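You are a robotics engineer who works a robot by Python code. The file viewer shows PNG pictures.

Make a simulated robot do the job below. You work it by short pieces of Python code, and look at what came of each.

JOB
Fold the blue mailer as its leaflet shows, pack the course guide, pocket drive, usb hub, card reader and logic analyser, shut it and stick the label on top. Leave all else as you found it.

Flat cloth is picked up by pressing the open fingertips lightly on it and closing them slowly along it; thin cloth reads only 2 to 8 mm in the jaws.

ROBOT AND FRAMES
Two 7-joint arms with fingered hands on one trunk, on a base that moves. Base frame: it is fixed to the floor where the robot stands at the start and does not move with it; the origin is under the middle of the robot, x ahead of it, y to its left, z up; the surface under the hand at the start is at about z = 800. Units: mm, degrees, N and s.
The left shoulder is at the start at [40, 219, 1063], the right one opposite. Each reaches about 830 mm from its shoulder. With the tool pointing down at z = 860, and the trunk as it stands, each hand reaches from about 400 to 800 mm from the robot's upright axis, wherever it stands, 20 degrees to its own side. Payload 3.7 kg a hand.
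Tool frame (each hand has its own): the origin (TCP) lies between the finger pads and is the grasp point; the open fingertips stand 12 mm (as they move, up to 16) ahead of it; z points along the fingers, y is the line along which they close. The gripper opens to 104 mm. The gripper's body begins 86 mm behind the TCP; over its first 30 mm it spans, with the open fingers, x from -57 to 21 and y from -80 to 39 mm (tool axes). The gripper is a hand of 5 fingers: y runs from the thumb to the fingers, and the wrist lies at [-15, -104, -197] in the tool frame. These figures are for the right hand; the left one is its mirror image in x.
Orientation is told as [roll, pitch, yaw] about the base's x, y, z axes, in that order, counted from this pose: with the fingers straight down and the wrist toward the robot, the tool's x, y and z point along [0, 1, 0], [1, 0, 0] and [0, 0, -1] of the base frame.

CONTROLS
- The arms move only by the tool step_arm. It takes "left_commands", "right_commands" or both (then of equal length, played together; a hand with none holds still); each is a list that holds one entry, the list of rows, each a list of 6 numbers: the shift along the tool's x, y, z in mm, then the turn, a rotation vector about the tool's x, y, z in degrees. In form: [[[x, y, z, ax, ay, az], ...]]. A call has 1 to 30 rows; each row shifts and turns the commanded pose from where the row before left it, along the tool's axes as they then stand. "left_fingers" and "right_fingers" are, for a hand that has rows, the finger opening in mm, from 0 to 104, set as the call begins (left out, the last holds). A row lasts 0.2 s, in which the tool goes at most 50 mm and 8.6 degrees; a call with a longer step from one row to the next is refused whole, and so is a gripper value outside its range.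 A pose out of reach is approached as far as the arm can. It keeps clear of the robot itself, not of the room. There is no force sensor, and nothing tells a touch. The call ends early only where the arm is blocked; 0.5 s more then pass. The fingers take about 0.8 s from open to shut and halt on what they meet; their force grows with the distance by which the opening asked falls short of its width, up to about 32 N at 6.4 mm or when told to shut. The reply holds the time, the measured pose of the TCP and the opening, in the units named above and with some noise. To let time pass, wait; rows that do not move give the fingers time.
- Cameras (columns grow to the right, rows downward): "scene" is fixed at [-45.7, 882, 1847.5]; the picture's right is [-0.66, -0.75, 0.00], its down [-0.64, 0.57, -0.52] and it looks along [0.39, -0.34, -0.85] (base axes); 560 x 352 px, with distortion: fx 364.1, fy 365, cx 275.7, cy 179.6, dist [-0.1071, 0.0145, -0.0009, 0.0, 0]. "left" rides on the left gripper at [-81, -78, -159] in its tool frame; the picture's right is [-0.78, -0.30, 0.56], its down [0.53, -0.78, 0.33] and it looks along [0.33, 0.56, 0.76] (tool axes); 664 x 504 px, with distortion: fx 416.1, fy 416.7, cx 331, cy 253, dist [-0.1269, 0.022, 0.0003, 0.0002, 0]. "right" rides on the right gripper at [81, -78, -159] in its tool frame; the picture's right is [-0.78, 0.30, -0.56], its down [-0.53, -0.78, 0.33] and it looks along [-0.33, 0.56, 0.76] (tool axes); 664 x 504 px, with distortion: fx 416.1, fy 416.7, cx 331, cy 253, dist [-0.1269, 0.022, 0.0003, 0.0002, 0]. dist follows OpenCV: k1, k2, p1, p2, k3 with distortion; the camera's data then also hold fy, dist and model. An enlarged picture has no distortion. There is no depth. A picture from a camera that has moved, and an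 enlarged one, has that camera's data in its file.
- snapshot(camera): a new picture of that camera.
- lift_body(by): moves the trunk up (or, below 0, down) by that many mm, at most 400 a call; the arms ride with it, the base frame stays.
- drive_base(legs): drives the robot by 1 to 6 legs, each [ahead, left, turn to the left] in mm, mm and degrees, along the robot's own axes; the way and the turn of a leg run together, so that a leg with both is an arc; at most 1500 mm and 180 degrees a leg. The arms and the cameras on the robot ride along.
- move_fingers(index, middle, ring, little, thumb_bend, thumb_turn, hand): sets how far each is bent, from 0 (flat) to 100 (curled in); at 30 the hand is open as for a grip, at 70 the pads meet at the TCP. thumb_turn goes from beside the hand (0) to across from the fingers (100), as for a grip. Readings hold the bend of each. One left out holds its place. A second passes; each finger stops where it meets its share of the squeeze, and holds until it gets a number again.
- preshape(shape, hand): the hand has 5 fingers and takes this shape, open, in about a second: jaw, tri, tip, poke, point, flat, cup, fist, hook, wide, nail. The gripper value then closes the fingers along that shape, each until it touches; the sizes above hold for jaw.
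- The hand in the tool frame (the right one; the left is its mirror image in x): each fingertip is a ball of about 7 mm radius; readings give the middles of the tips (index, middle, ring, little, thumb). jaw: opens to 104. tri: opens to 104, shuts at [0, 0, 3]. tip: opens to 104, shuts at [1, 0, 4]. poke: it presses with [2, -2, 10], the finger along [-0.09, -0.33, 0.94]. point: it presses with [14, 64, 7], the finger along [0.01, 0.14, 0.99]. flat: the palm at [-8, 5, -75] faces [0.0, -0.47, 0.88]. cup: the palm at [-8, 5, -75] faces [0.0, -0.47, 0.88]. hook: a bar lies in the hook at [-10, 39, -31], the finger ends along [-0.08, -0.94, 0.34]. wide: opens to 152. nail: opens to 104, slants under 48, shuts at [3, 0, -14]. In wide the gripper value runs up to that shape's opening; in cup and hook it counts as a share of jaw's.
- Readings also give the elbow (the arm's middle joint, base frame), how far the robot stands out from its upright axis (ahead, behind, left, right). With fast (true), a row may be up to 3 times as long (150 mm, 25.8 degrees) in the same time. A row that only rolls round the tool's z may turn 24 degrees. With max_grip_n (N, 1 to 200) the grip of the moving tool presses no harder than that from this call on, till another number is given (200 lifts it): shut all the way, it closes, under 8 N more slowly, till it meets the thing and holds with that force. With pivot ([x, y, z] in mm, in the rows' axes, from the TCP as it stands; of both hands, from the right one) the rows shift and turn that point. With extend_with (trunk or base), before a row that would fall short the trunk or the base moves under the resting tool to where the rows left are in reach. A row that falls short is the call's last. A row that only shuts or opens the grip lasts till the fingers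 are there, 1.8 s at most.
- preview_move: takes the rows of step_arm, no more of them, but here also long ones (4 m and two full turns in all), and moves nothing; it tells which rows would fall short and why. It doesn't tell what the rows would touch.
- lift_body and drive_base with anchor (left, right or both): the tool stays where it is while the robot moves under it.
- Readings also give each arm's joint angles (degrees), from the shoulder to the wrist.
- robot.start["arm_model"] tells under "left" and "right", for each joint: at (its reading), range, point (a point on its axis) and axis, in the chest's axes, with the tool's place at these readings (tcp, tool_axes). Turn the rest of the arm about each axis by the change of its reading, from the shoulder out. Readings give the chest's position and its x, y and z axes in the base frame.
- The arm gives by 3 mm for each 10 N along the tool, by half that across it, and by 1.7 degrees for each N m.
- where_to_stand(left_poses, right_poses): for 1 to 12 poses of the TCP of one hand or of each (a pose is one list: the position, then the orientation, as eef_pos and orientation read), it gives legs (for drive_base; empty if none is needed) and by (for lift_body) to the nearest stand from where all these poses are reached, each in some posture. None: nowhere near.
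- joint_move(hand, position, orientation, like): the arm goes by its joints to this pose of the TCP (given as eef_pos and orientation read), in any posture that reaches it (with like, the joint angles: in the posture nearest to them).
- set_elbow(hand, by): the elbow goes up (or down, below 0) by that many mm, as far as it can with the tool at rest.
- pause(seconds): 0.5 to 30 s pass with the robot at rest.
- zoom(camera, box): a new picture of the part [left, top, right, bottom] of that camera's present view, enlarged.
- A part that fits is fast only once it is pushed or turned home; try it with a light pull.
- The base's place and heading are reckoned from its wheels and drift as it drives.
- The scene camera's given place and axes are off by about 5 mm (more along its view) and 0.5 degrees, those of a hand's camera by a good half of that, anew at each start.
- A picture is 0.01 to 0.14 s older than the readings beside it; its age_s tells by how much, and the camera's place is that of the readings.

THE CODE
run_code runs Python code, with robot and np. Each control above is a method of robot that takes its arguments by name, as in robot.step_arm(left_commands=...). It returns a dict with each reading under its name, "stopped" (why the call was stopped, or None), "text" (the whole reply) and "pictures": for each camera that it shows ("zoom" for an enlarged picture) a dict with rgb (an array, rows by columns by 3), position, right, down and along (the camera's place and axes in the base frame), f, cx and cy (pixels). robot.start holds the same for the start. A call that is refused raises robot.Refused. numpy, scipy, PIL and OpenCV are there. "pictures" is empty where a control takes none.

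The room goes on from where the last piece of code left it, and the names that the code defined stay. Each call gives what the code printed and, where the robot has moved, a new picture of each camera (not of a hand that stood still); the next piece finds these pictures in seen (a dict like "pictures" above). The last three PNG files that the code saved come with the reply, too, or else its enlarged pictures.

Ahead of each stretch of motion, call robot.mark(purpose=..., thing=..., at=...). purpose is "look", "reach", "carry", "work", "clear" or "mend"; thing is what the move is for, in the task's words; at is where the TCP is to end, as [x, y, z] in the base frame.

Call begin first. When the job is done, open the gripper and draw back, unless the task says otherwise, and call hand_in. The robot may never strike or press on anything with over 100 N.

Request:
begin()

```text
The code runs in /workdir/runs/start0.
time_s: 0.0
left_eef_pos: [401.2, 432.9, 957.8]
left_orientation: [-0.1, 0.1, 0.0]
left_finger_gap: 103.8
left_shape: jaw
left_bend: [30.0, 30.0, 30.0, 30.0, 30.0, 97.0]
left_fingertips: [[-5.7, 58.0, 3.0], [10.9, 59.4, 4.0], [27.8, 60.3, -0.2], [43.7, 57.6, -19.1], [0.2, -59.5, 2.4]]
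left_joint angles: [10.9, 72.9, 22.1, 116.7, 74.0, -92.5, 19.3]
left_elbow: [76.8, 523.7, 982.4]
right_eef_pos: [423.1, 53.2, 1006.1]
right_orientation: [-0.2, 0.1, 0.0]
right_finger_gap: 103.4
right_shape: jaw
right_bend: [30.0, 30.0, 30.0, 30.0, 30.0, 97.0]
right_fingertips: [[5.6, 57.9, 3.5], [-11.1, 58.9, 3.7], [-27.7, 58.6, 0.5], [-42.7, 57.0, -19.2], [0.3, -59.4, 2.1]]
right_joint angles: [113.6, 10.6, -86.6, 105.4, -102.5, 94.2, -86.1]
right_elbow: [329.5, -256.9, 1189.6]
trunk travel left (down, up): [-300.0, 171.0]
robot x, y, heading: [2.5, -3.0, 0.1]
stands out: [499.0, 399.0, 597.0, 309.0]
chest position: [-0.1, 3.0, 1062.1]
chest axes: [[1.0, 0.0, -0.001], [0.0, 1.0, -0.0022], [0.001, 0.0022, 1.0]]
at 0 s; pictures: scene, right, left
```

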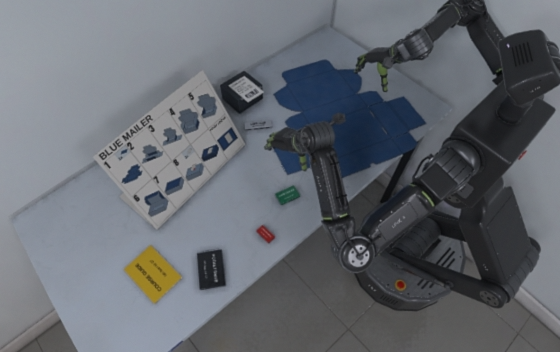

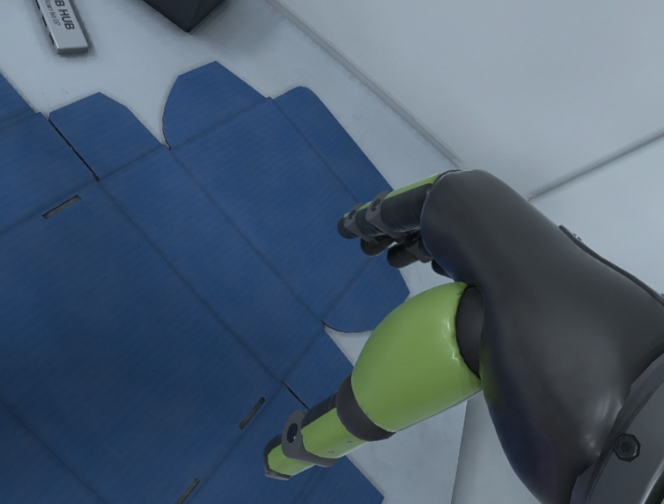

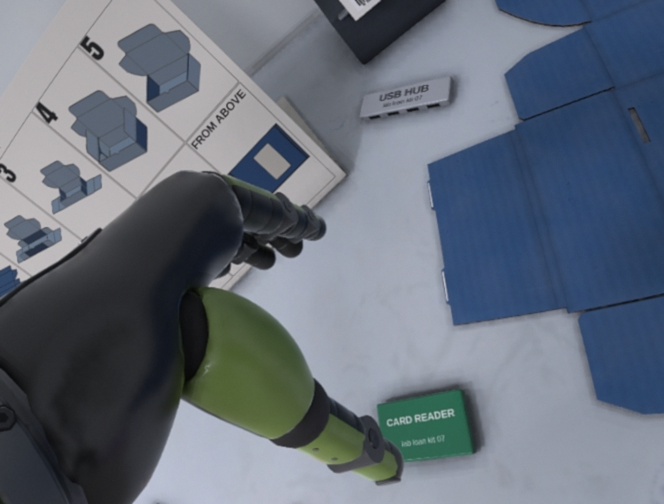

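```python
import numpy as np, cv2
from PIL import Image
print(robot.start.keys())
for k,v in robot.start['pictures'].items():
    print(k,{a:(b if a!='rgb' else b.shape) for a,b in v.items()})
print(robot.start['arm_model'])
z=robot.zoom(camera='scene',box=[85,60,255,235])
print(z['text']); 
p=z['pictures']['zoom']; print({a:(b if a!='rgb' else b.shape) for a,b in p.items()})
```

```text
dict_keys(['stopped', 'text', 'time_s', 'left_eef_pos', 'left_orientation', 'left_finger_gap', 'left_shape', 'left_bend', 'left_fingertips', 'left_joint angles', 'left_elbow', 'right_eef_pos', 'right_orientation', 'right_finger_gap', 'right_shape', 'right_bend', 'right_fingertips', 'right_joint angles', 'right_elbow', 'trunk travel left (down, up)', 'robot x, y, heading', 'stands out', 'chest position', 'chest axes', 'pictures', 'arm_model'])
scene {'position': array([ -45.7,  882. , 1847.5]), 'right': array([-0.662 , -0.7495,  0.    ]), 'down': array([-0.6406,  0.5659, -0.519 ]), 'along': array([ 0.389 , -0.3436, -0.8547]), 'f': 364.1, 'cx': 275.7, 'cy': 179.6, 'fy': 365.0, 'dist': array([-0.1071,  0.0145, -0.0009,  0.    ,  0.    ]), 'model': 'radial', 'age_s': 0.074, 'rgb': (352, 560, 3)}
right {'position': array([ 344.5,  133.8, 1164.7]), 'right': array([ 0.2977, -0.7744,  0.5582]), 'down': array([-0.7767, -0.5364, -0.3301]), 'along': array([ 0.5551, -0.3353, -0.7613]), 'f': 416.1, 'cx': 331.0, 'cy': 253.0, 'fy': 416.7, 'dist': array([-0.1269,  0.022 ,  0.0003,  0.0002,  0.    ]), 'model': 'radial', 'age_s': 0.045, 'rgb': (504, 664, 3)}
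left {'position': array([ 324.1,  352.4, 1118.7]), 'right': array([-0.2966, -0.7766, -0.5559]), 'down': array([-0.7773,  0.5345, -0.3319]), 'along': array([ 0.5548,  0.3336, -0.7621]), 'f': 416.1, 'cx': 331.0, 'cy': 253.0, 'fy': 416.7, 'dist': array([-0.1269,  0.022 ,  0.0003,  0.0002,  0.    ]), 'model': 'radial', 'age_s': 0.023, 'rgb': (504, 664, 3)}
{'left': {'at': [10.93, 72.9, 22.13, 116.72, 74.05, -92.54, 19.31], 'range': [[-66.0, 170.0], [-23.0, 147.0], [-147.0, 147.0], [2.0, 144.0], [-164.0, 164.0], [-115.0, 115.0], [-172.0, 172.0]], 'point': [[39.0, 148.3, 0.9], [39.0, 216.8, 1.1], [44.3, 307.9, -26.2], [73.6, 522.4, -79.2], [150.1, 509.4, -23.1], [294.7, 443.3, 96.8], [327.8, 443.4, 52.9]], 'axis': [[0.0, -1.0, -0.0022], [0.9817, -0.0004, 0.1905], [-0.056, -0.9564, 0.2867], [0.5384, -0.2707, -0.798], [-0.7259, 0.332, -0.6024], [-0.2636, -0.9432, -0.2023], [-0.6026, -0.0027, 0.798]], 'slides': [False, False, False, False, False, False, False], 'tcp': [399.3, 428.9, -100.4], 'tool_axes': [[-0.0002, 1.0, 0.0032], [1.0, 0.0002, 0.001], [0.001, 0.0032, -1.0]]}, 'right': {'at': [113.58, 10.61, -86.61, 105.38, -102.51, 94.24, -86.05], 'range': [[-66.0, 170.0], [-23.0, 147.0], [-147.0, 147.0], [2.0, 144.0], [-164.0, 164.0], [-115.0, 115.0], [-172.0, 172.0]], 'point': [[39.0, -152.9, 0.3], [39.0, -221.4, 0.2], [124.7, -239.0, 37.6], [327.5, -260.5, 127.6], [336.3, -165.6, 137.9], [316.6, 32.4, 142.1], [349.7, 32.6, 98.2]], 'axis': [[0.0, -1.0, -0.0022], [0.401, 0.002, -0.9161], [0.9004, -0.185, 0.3937], [-0.4102, -0.0601, 0.91], [-0.0992, 0.9948, 0.021], [-0.7962, -0.0668, -0.6014], [0.6026, 0.0026, -0.7981]], 'slides': [False, False, False, False, False, False, False], 'tcp': [421.2, 48.1, -55.0], 'tool_axes': [[0.0001, 1.0, 0.0033], [1.0, -0.0001, 0.001], [0.001, 0.0033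, -1.0]]}}
1.93 times; it has an f, cx and cy of its own
{'position': array([ -45.7,  882. , 1847.5]), 'right': array([-0.662 , -0.7495,  0.    ]), 'down': array([-0.6406,  0.5659, -0.519 ]), 'along': array([ 0.389 , -0.3436, -0.8547]), 'f': 702.1, 'cx': 491.7, 'cy': 239.6, 'age_s': 0.074, 'rgb': (350, 560, 3)}
at 0 s; pictures: 002_zoom.png
```

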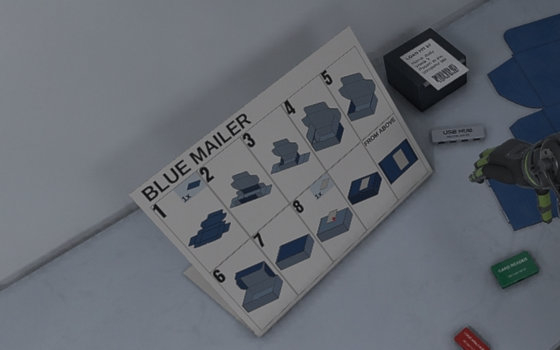

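```python
def zs(cam,box,name=None,gain=1.0):
    z=robot.zoom(camera=cam,box=box); p=z['pictures']['zoom']
    return p
def boost(im,g=1.8):
    return np.clip(im.astype(float)*g,0,255).astype(np.uint8)
# views
ps=[zs('scene',b) for b in ([100,130,193,188],[140,95,233,153],[130,165,223,223],[165,115,258,173])]
top=np.hstack([boost(ps[0]['rgb']),boost(ps[1]['rgb'])]); bot=np.hstack([boost(ps[2]['rgb']),boost(ps[3]['rgb'])])
print([p['rgb'].shape for p in ps])
im=np.vstack([top,bot]); Image.fromarray(im).resize((im.shape[1]*3//2,im.shape[0]*3//2),Image.LANCZOS).save('a.png')
```

```text
[(350, 560, 3), (350, 560, 3), (350, 560, 3), (350, 560, 3)]
at 0 s; pictures: a.png
```

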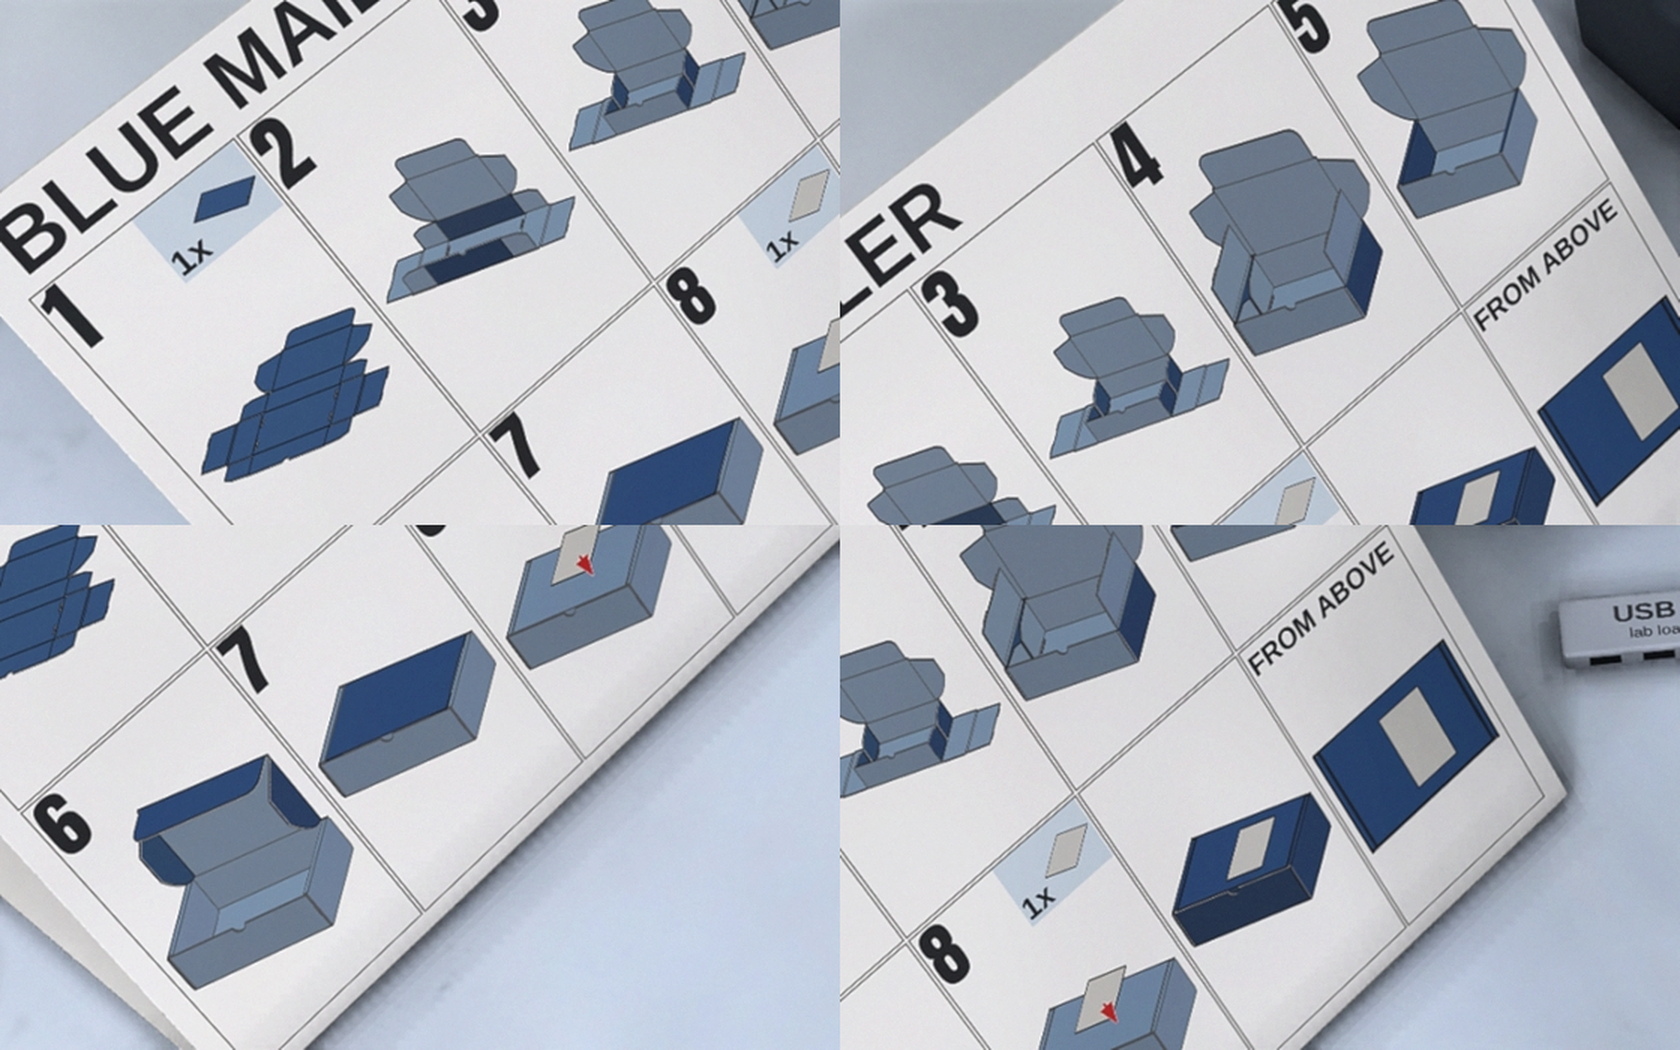

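```python
def proj(p,P):
    P=np.atleast_2d(np.array(P,float)); d=P-p['position']
    x=d@p['right']; y=d@p['down']; z=d@p['along']
    xn=x/z; yn=y/z
    if 'dist' in p and p.get('dist') is not None:
        k1,k2,p1,p2,k3=p['dist']; r2=xn*xn+yn*yn
        f=1+k1*r2+k2*r2*r2+k3*r2**3
        xd=xn*f+2*p1*xn*yn+p2*(r2+2*xn*xn); yd=yn*f+p1*(r2+2*yn*yn)+2*p2*xn*yn
        bad=(r2>2.0)
        xd=np.where(bad,1e3,xd)
    else: xd,yd=xn,yn
    xd=np.where(z<=0,1e3,xd)
    return np.stack([xd*p['f']+p['cx'],yd*p.get('fy',p['f'])+p['cy']],-1)
def ray(p,u,v):
    if p.get('dist') is not None:
        K=np.array([[p['f'],0,p['cx']],[0,p.get('fy',p['f']),p['cy']],[0,0,1]])
        q=cv2.undistortPointsIter(np.array([[[u,v]]],float),K,np.array(p['dist']),None,None,(cv2.TERM_CRITERIA_COUNT|cv2.TERM_CRITERIA_EPS,50,1e-9))[0,0]
    else: q=[(u-p['cx'])/p['f'],(v-p['cy'])/p['f']]
    d=p['right']*q[0]+p['down']*q[1]+p['along']; return d/np.linalg.norm(d)
def onz(p,u,v,z=800):
    d=ray(p,u,v); return p['position']+d*(z-p['position'][2])/d[2]
def tri(obs):
    A=np.zeros((3,3));b=np.zeros(3)
    for p,u,v in obs:
        d=ray(p,u,v);M=np.eye(3)-np.outer(d,d);A+=M;b+=M@p['position']
    X=np.linalg.solve(A,b)
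    return X,[np.linalg.norm(np.cross(X-p['position'],ray(p,u,v))) for p,u,v in obs]
def ortho(p,xr,yr,z=800,s=2.0):
    # up = +x, left = +y
    xs=np.arange(xr[1],xr[0],-1/s); ys=np.arange(yr[1],yr[0],-1/s)
    X,Y=np.meshgrid(xs,ys,indexing='ij')
    uv=proj(p,np.stack([X.ravel(),Y.ravel(),np.full(X.size,z)],1)).reshape(X.shape+(2,)).astype(np.float32)
    im=cv2.remap(p['rgb'],uv[...,0],uv[...,1],cv2.INTER_CUBIC)
    h,w=p['rgb'].shape[:2]
    m=(uv[...,0]>=0)&(uv[...,0]<w-1)&(uv[...,1]>=0)&(uv[...,1]<h-1)
    return im,m
def grid(im,xr,yr,s,step=50):
    im=np.ascontiguousarray(im.copy()); ov=im.copy()
    for x in range(int(np.ceil(xr[0]/step)*step),int(xr[1])+1,step):
        r=int(round((xr[1]-x)*s)); cv2.line(ov,(0,r),(im.shape[1],r),(255,255,0),1); cv2.putText(im,str(x),(2,r-2),0,0.45,(255,60,60),1);cv2.putText(ov,str(x),(2,r-2),0,0.45,(255,60,60),1)
    for y in range(int(np.ceil(yr[0]/step)*step),int(yr[1])+1,step):
        c=int(round((yr[1]-y)*s)); cv2.line(ov,(c,0),(c,im.shape[0]),(255,255,0),1); cv2.putText(im,str(y),(c+2,12),0,0.45,(255,60,60),1);cv2.putText(ov,str(y),(c+2,12),0,0.45,(255,60,60),1)
    return cv2.addWeighted(im,0.75,ov,0.25,0)
def mosaic(cam,boxes,xr,yr,z=800,s=2.0):
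    out=None
    for b in boxes:
        p=zs(cam,b); im,m=ortho(p,xr,yr,z,s)
        if out is None: out=np.zeros_like(im)
        out[m]=im[m]
    return out
xr=(150,900);yr=(-350,1150)
boxes=[[0,0,560,352]]+[[x,y,x+140,y+88] for x in range(60,430,120) for y in range(10,260,76)]
m=mosaic('scene',boxes,xr,yr,800,1.2)
Image.fromarray(grid(boost(m),xr,yr,1.2,100)).save('a.png')
```

```text
at 0 s; pictures: a.png
```

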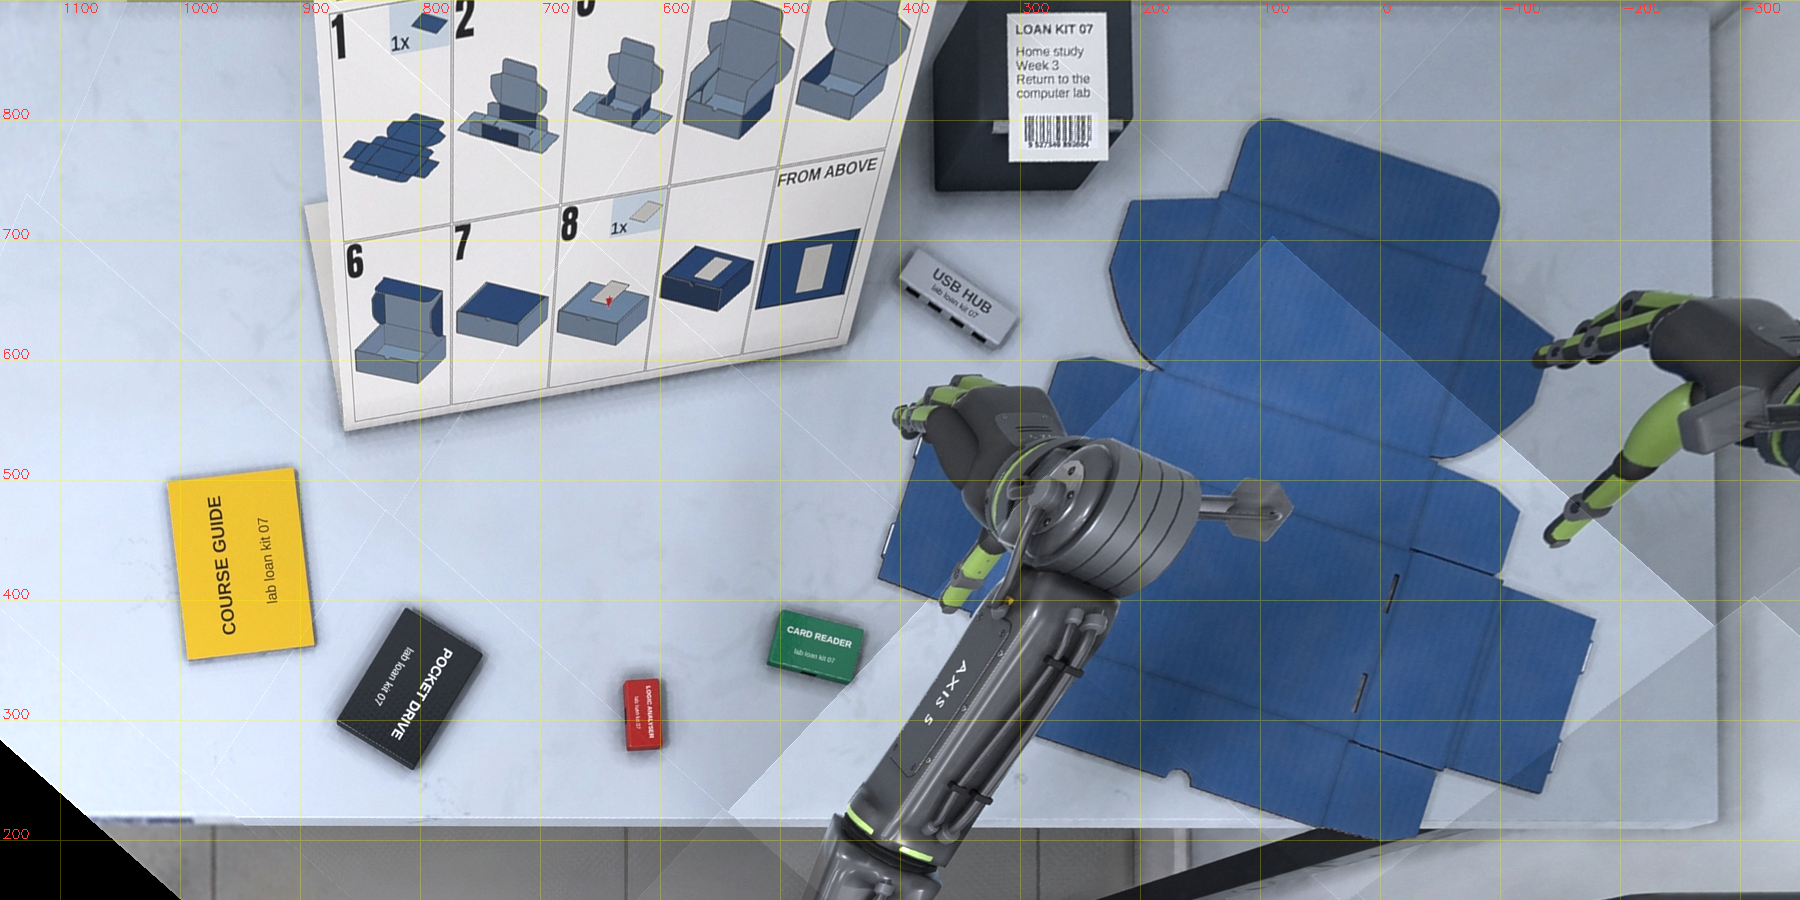

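```python
S0=robot.start['pictures']
xr=(180,830);yr=(-220,470)
boxes=[[0,0,560,352]]+[[x,y,x+94,y+59] for x in range(255,420,70) for y in range(40,170,45)]
ms=mosaic('scene',boxes,xr,yr,800,2)
Image.fromarray(grid(boost(ms),xr,yr,2,50)).save('a.png')
bx=[[0,0,664,504]]+[[x,y,x+240,y+182] for x in (0,212,424) for y in (0,161,322)]
mr=mosaic('right',bx,xr,yr,800,2)
ml=mosaic('left',bx,xr,yr,800,2)
Image.fromarray(grid(boost(mr,1.5),xr,yr,2,50)).save('b.png')
Image.fromarray(grid(boost(ml,1.5),xr,yr,2,50)).save('c.png')
```

```text
at 0 s; pictures: a.png, b.png, c.png
```

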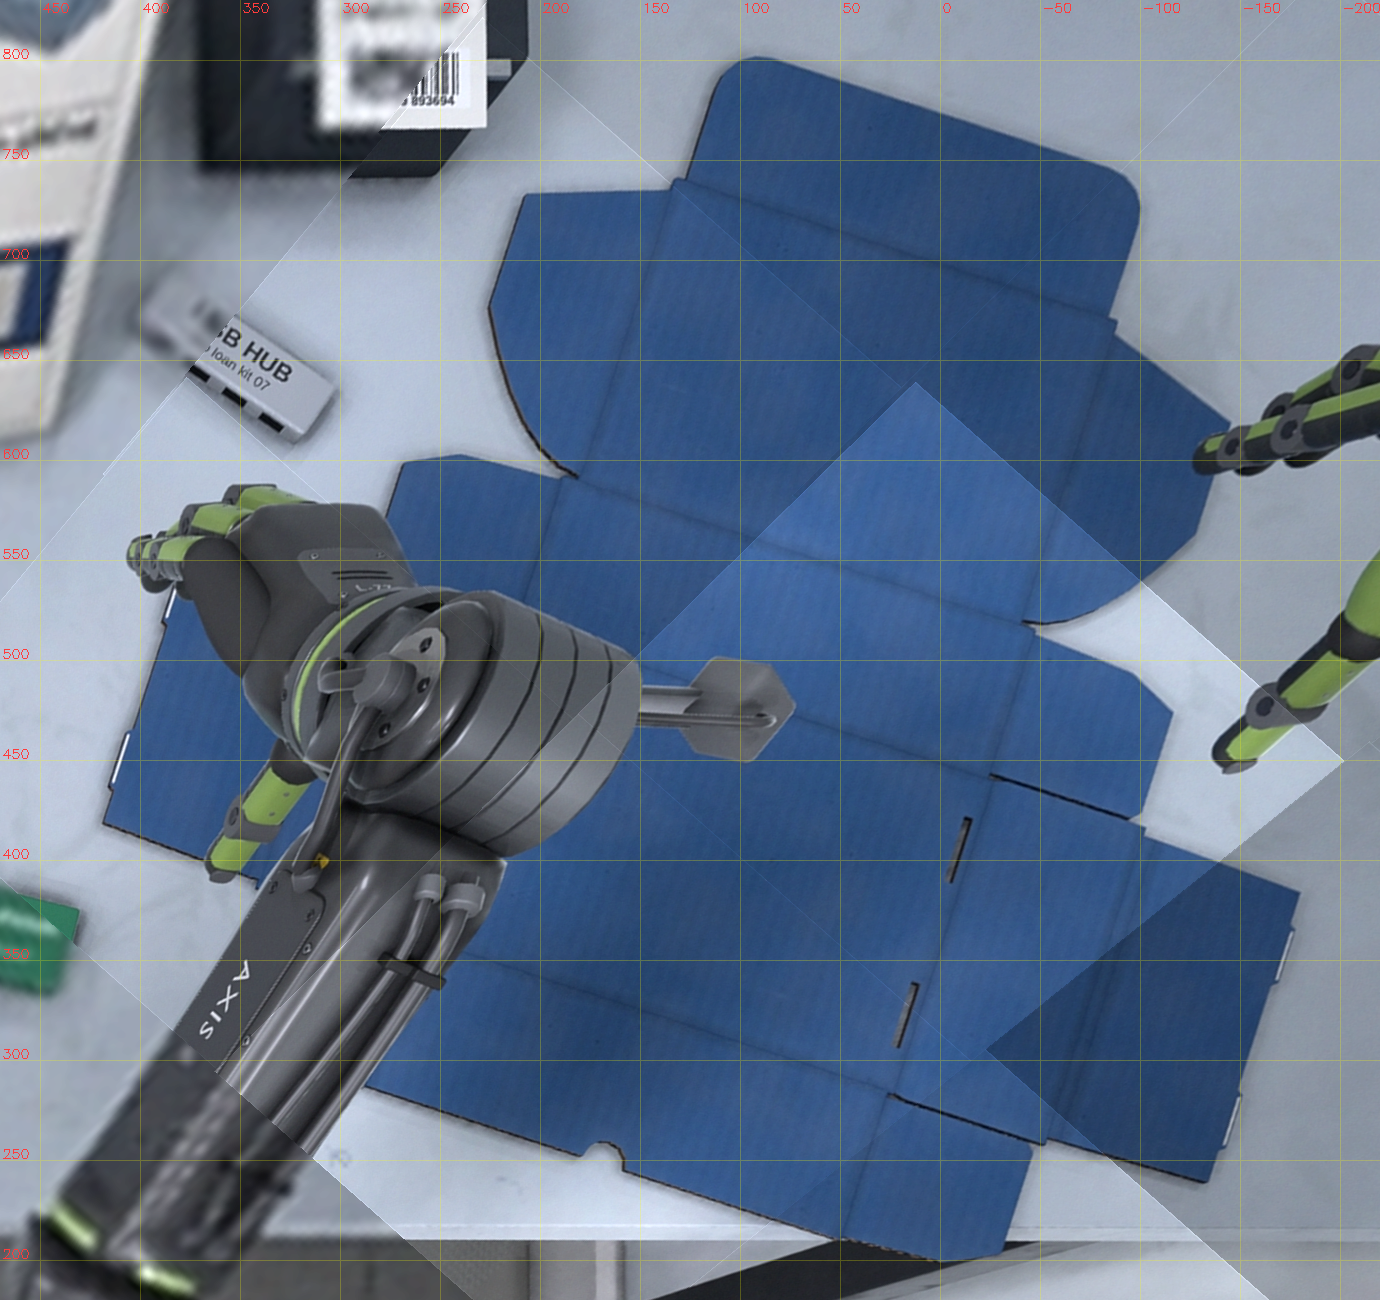

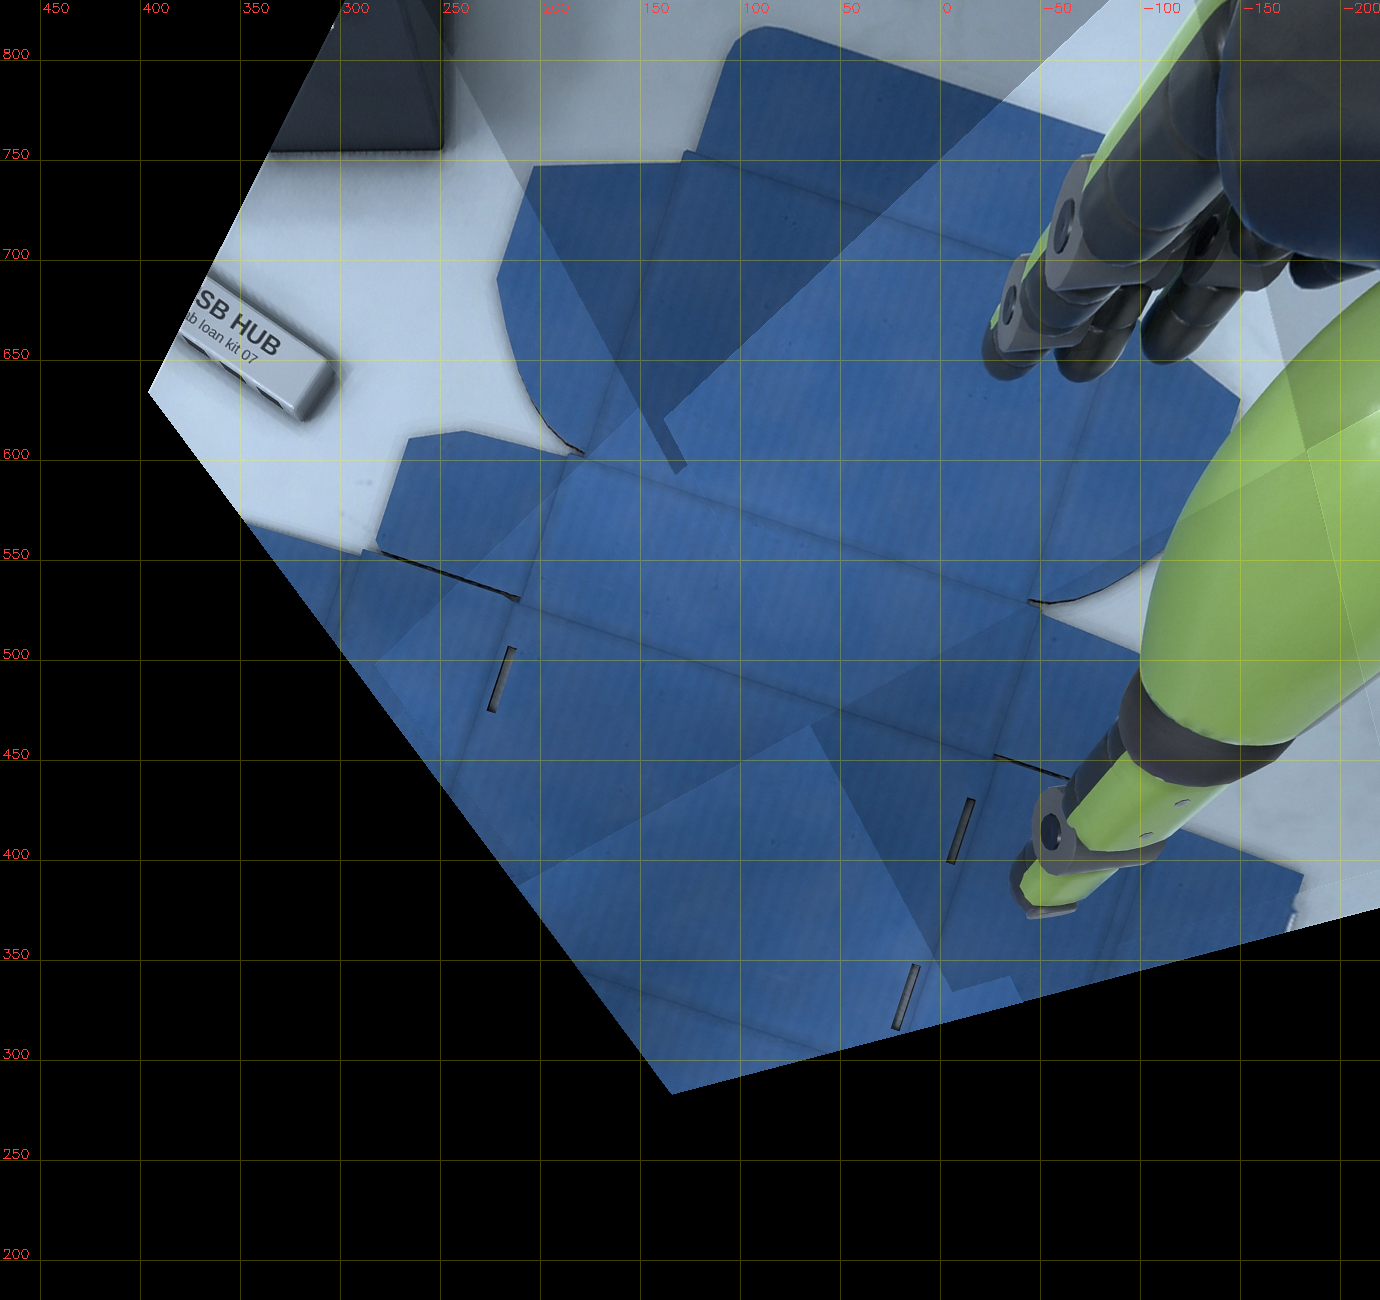

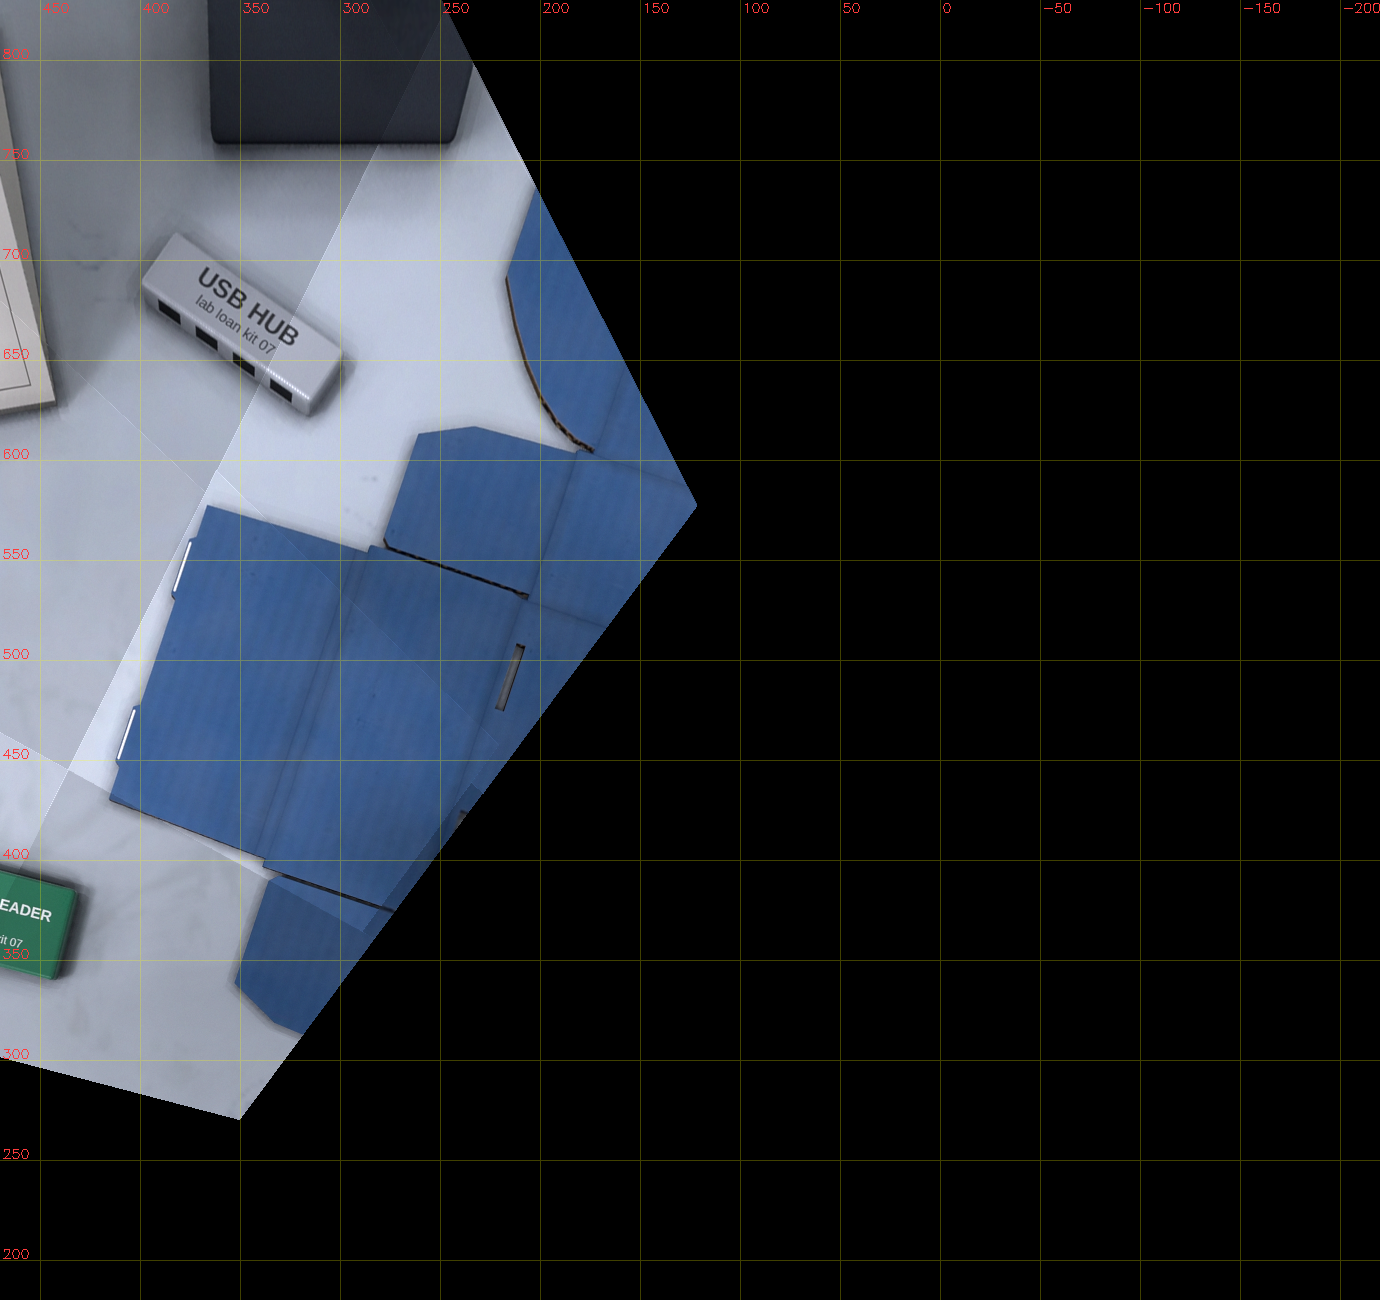

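```python
def sheet(ims,cols=2,name='a.png',g=1.0):
    h=max(i.shape[0] for i in ims);w=max(i.shape[1] for i in ims)
    rows=(len(ims)+cols-1)//cols
    o=np.zeros((h*rows,w*cols,3),np.uint8)
    for k,i in enumerate(ims):
        r,c=divmod(k,cols);o[r*h:r*h+i.shape[0],c*w:c*w+i.shape[1]]=boost(i,g)
    Image.fromarray(o).save(name)
ims=[zs('left',b)['rgb'] for b in ([400,230,540,336],[480,50,620,156],[330,420,440,504],[230,180,350,270])]
sheet(ims,2,'a.png',1.4)
ims=[zs('right',b)['rgb'] for b in ([230,400,360,499],[320,175,450,274],[20,130,170,240],[130,50,330,200])]
sheet(ims,2,'b.png',1.4)
ims=[zs('scene',b)['rgb'] for b in ([205,62,298,120],[290,140,383,198],[360,80,453,138],[250,170,343,228],[120,235,240,310],[225,195,318,253])]
sheet(ims,2,'c.png',1.8)
```

```text
at 0 s; pictures: a.png, b.png, c.png
```

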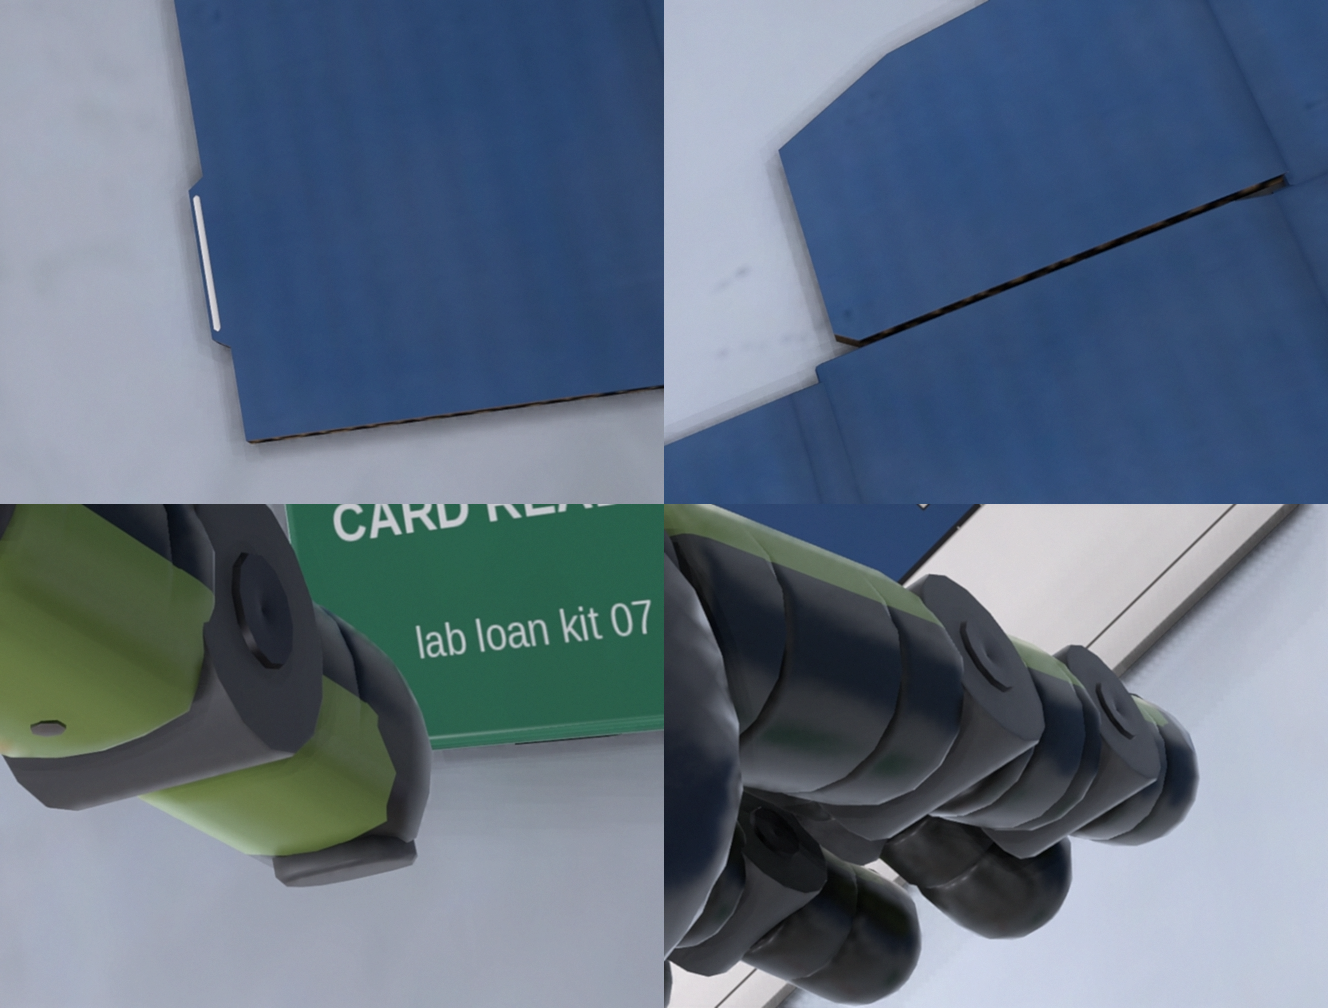

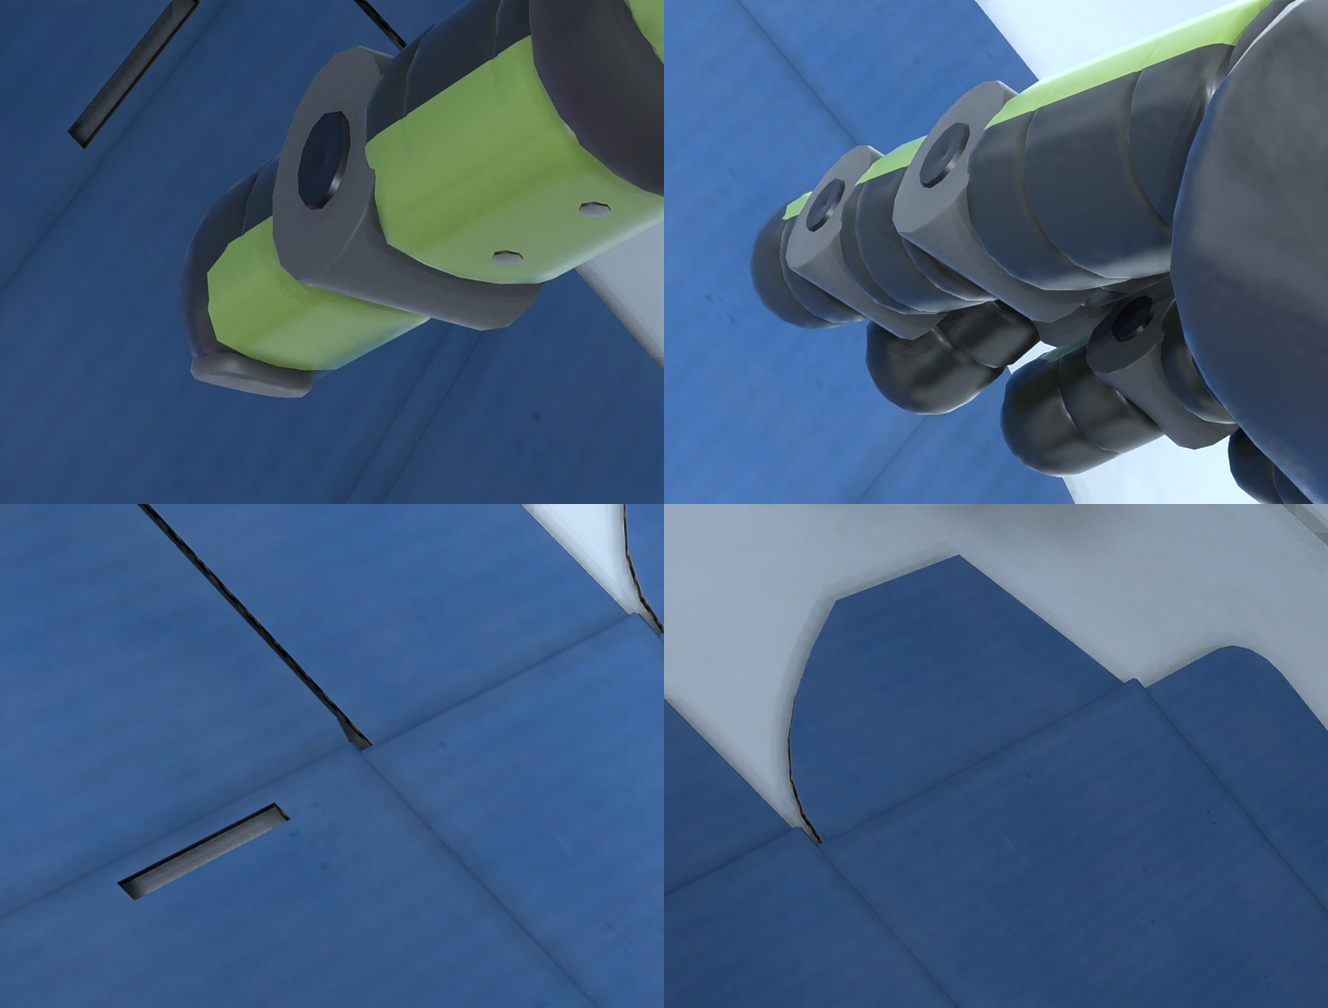

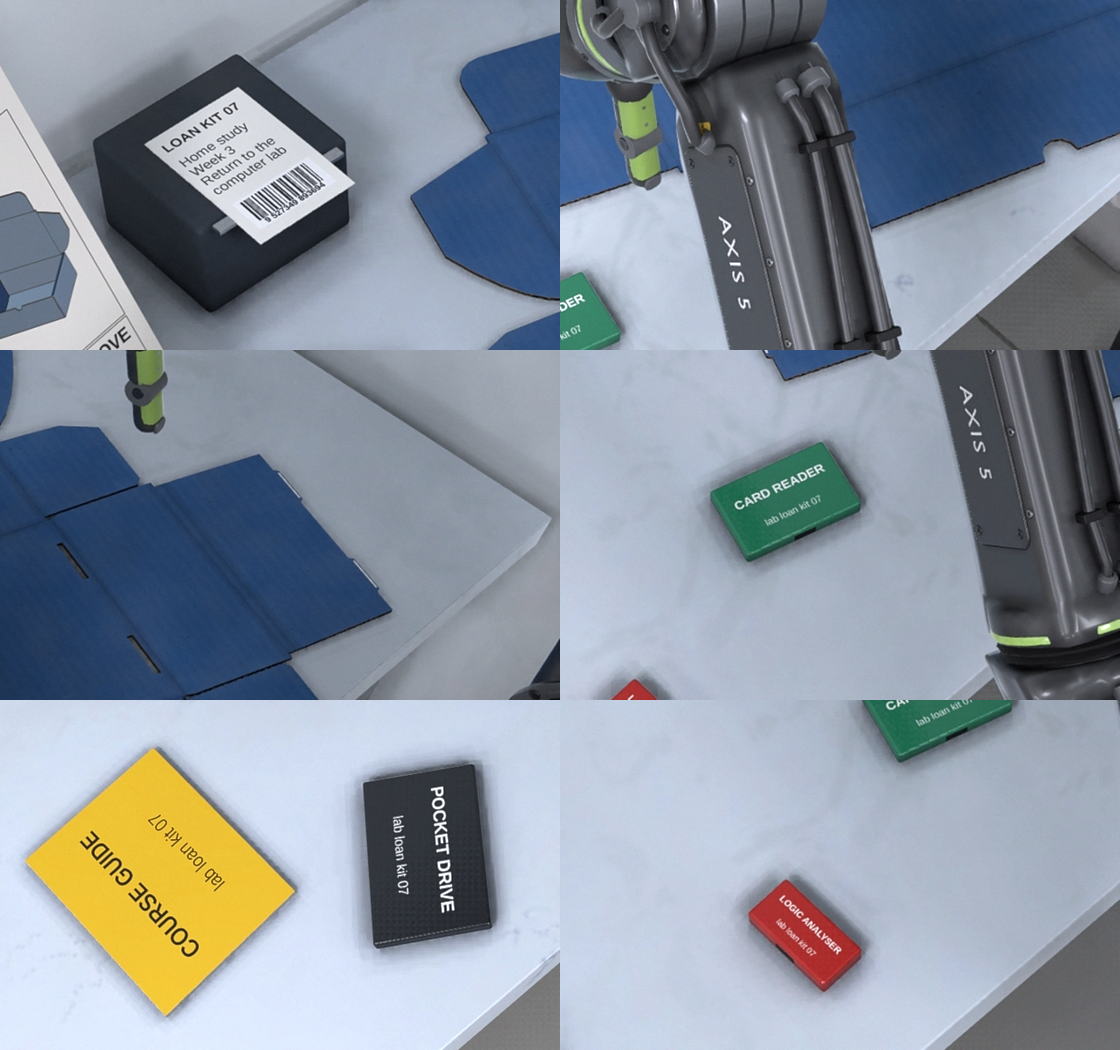

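```python
def look_at(cam,P,half_mm=25,base=None):
    p0=base if base is not None else robot.snapshot(camera=cam)['pictures'][cam]
    uv=proj(p0,P)[0]; h,w=p0['rgb'].shape[:2]
    if not(0<=uv[0]<w and 0<=uv[1]<h): return None
    dist=np.linalg.norm(np.array(P)-p0['position']); r=max(half_mm*p0['f']/dist*1.3, h/12)
    rx=r*w/h
    l=min(max(uv[0]-rx,0),w-2*rx); t=min(max(uv[1]-r,0),h-2*r)
    return zs(cam,[int(l),int(t),int(l+2*rx),int(t+2*r)])
F={ # approx hand-cam coordinates
'earBL1':(612,263),'earBL2':(615,236),'dustL1':(691,220),'dustL2':(747,203),'lidFL':(754,127),'lidFR':(685,-92),
'dustR2':(630,-150),'baseBL':(530,209),'baseBR':(452,-27),'slotLB':(490,216),'slotRB':(414,-10),'slotRF':(331,17),
'sideLF':(430,415),'sideLB':(577,367),'sideRB':(393,-182),'spineLB':(556,287),'juncL':(603,177),'juncR':(529,-46),'spineLF':(399,338)}
FP={}
tiles={c:[] for c in ('scene','right','left')}
OFF={'scene':np.array([-11,4]),'right':np.array([0,1]),'left':np.array([0,-2])}
for n,(x,y) in F.items():
    for c in tiles:
        cx,cy=np.array([x,y])+OFF[c]
        p=look_at(c,[cx,cy,800],25,S0[c])
        if p is None: continue
        im,m=ortho(p,(cx-20,cx+20),(cy-20,cy+20),800,6)
        im=np.ascontiguousarray(boost(im,1.8 if c=='scene' else 1.5)); 
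        cv2.putText(im,n+' '+c[0],(3,14),0,0.5,(255,0,0),1)
        FP[n,c]=(p,cx,cy); tiles[c].append(im[:240,:240])
for c,nm in zip(tiles,'abc'): sheet(tiles[c],5,nm+'.png')
```

```text
at 0 s; pictures: a.png, b.png, c.png
```

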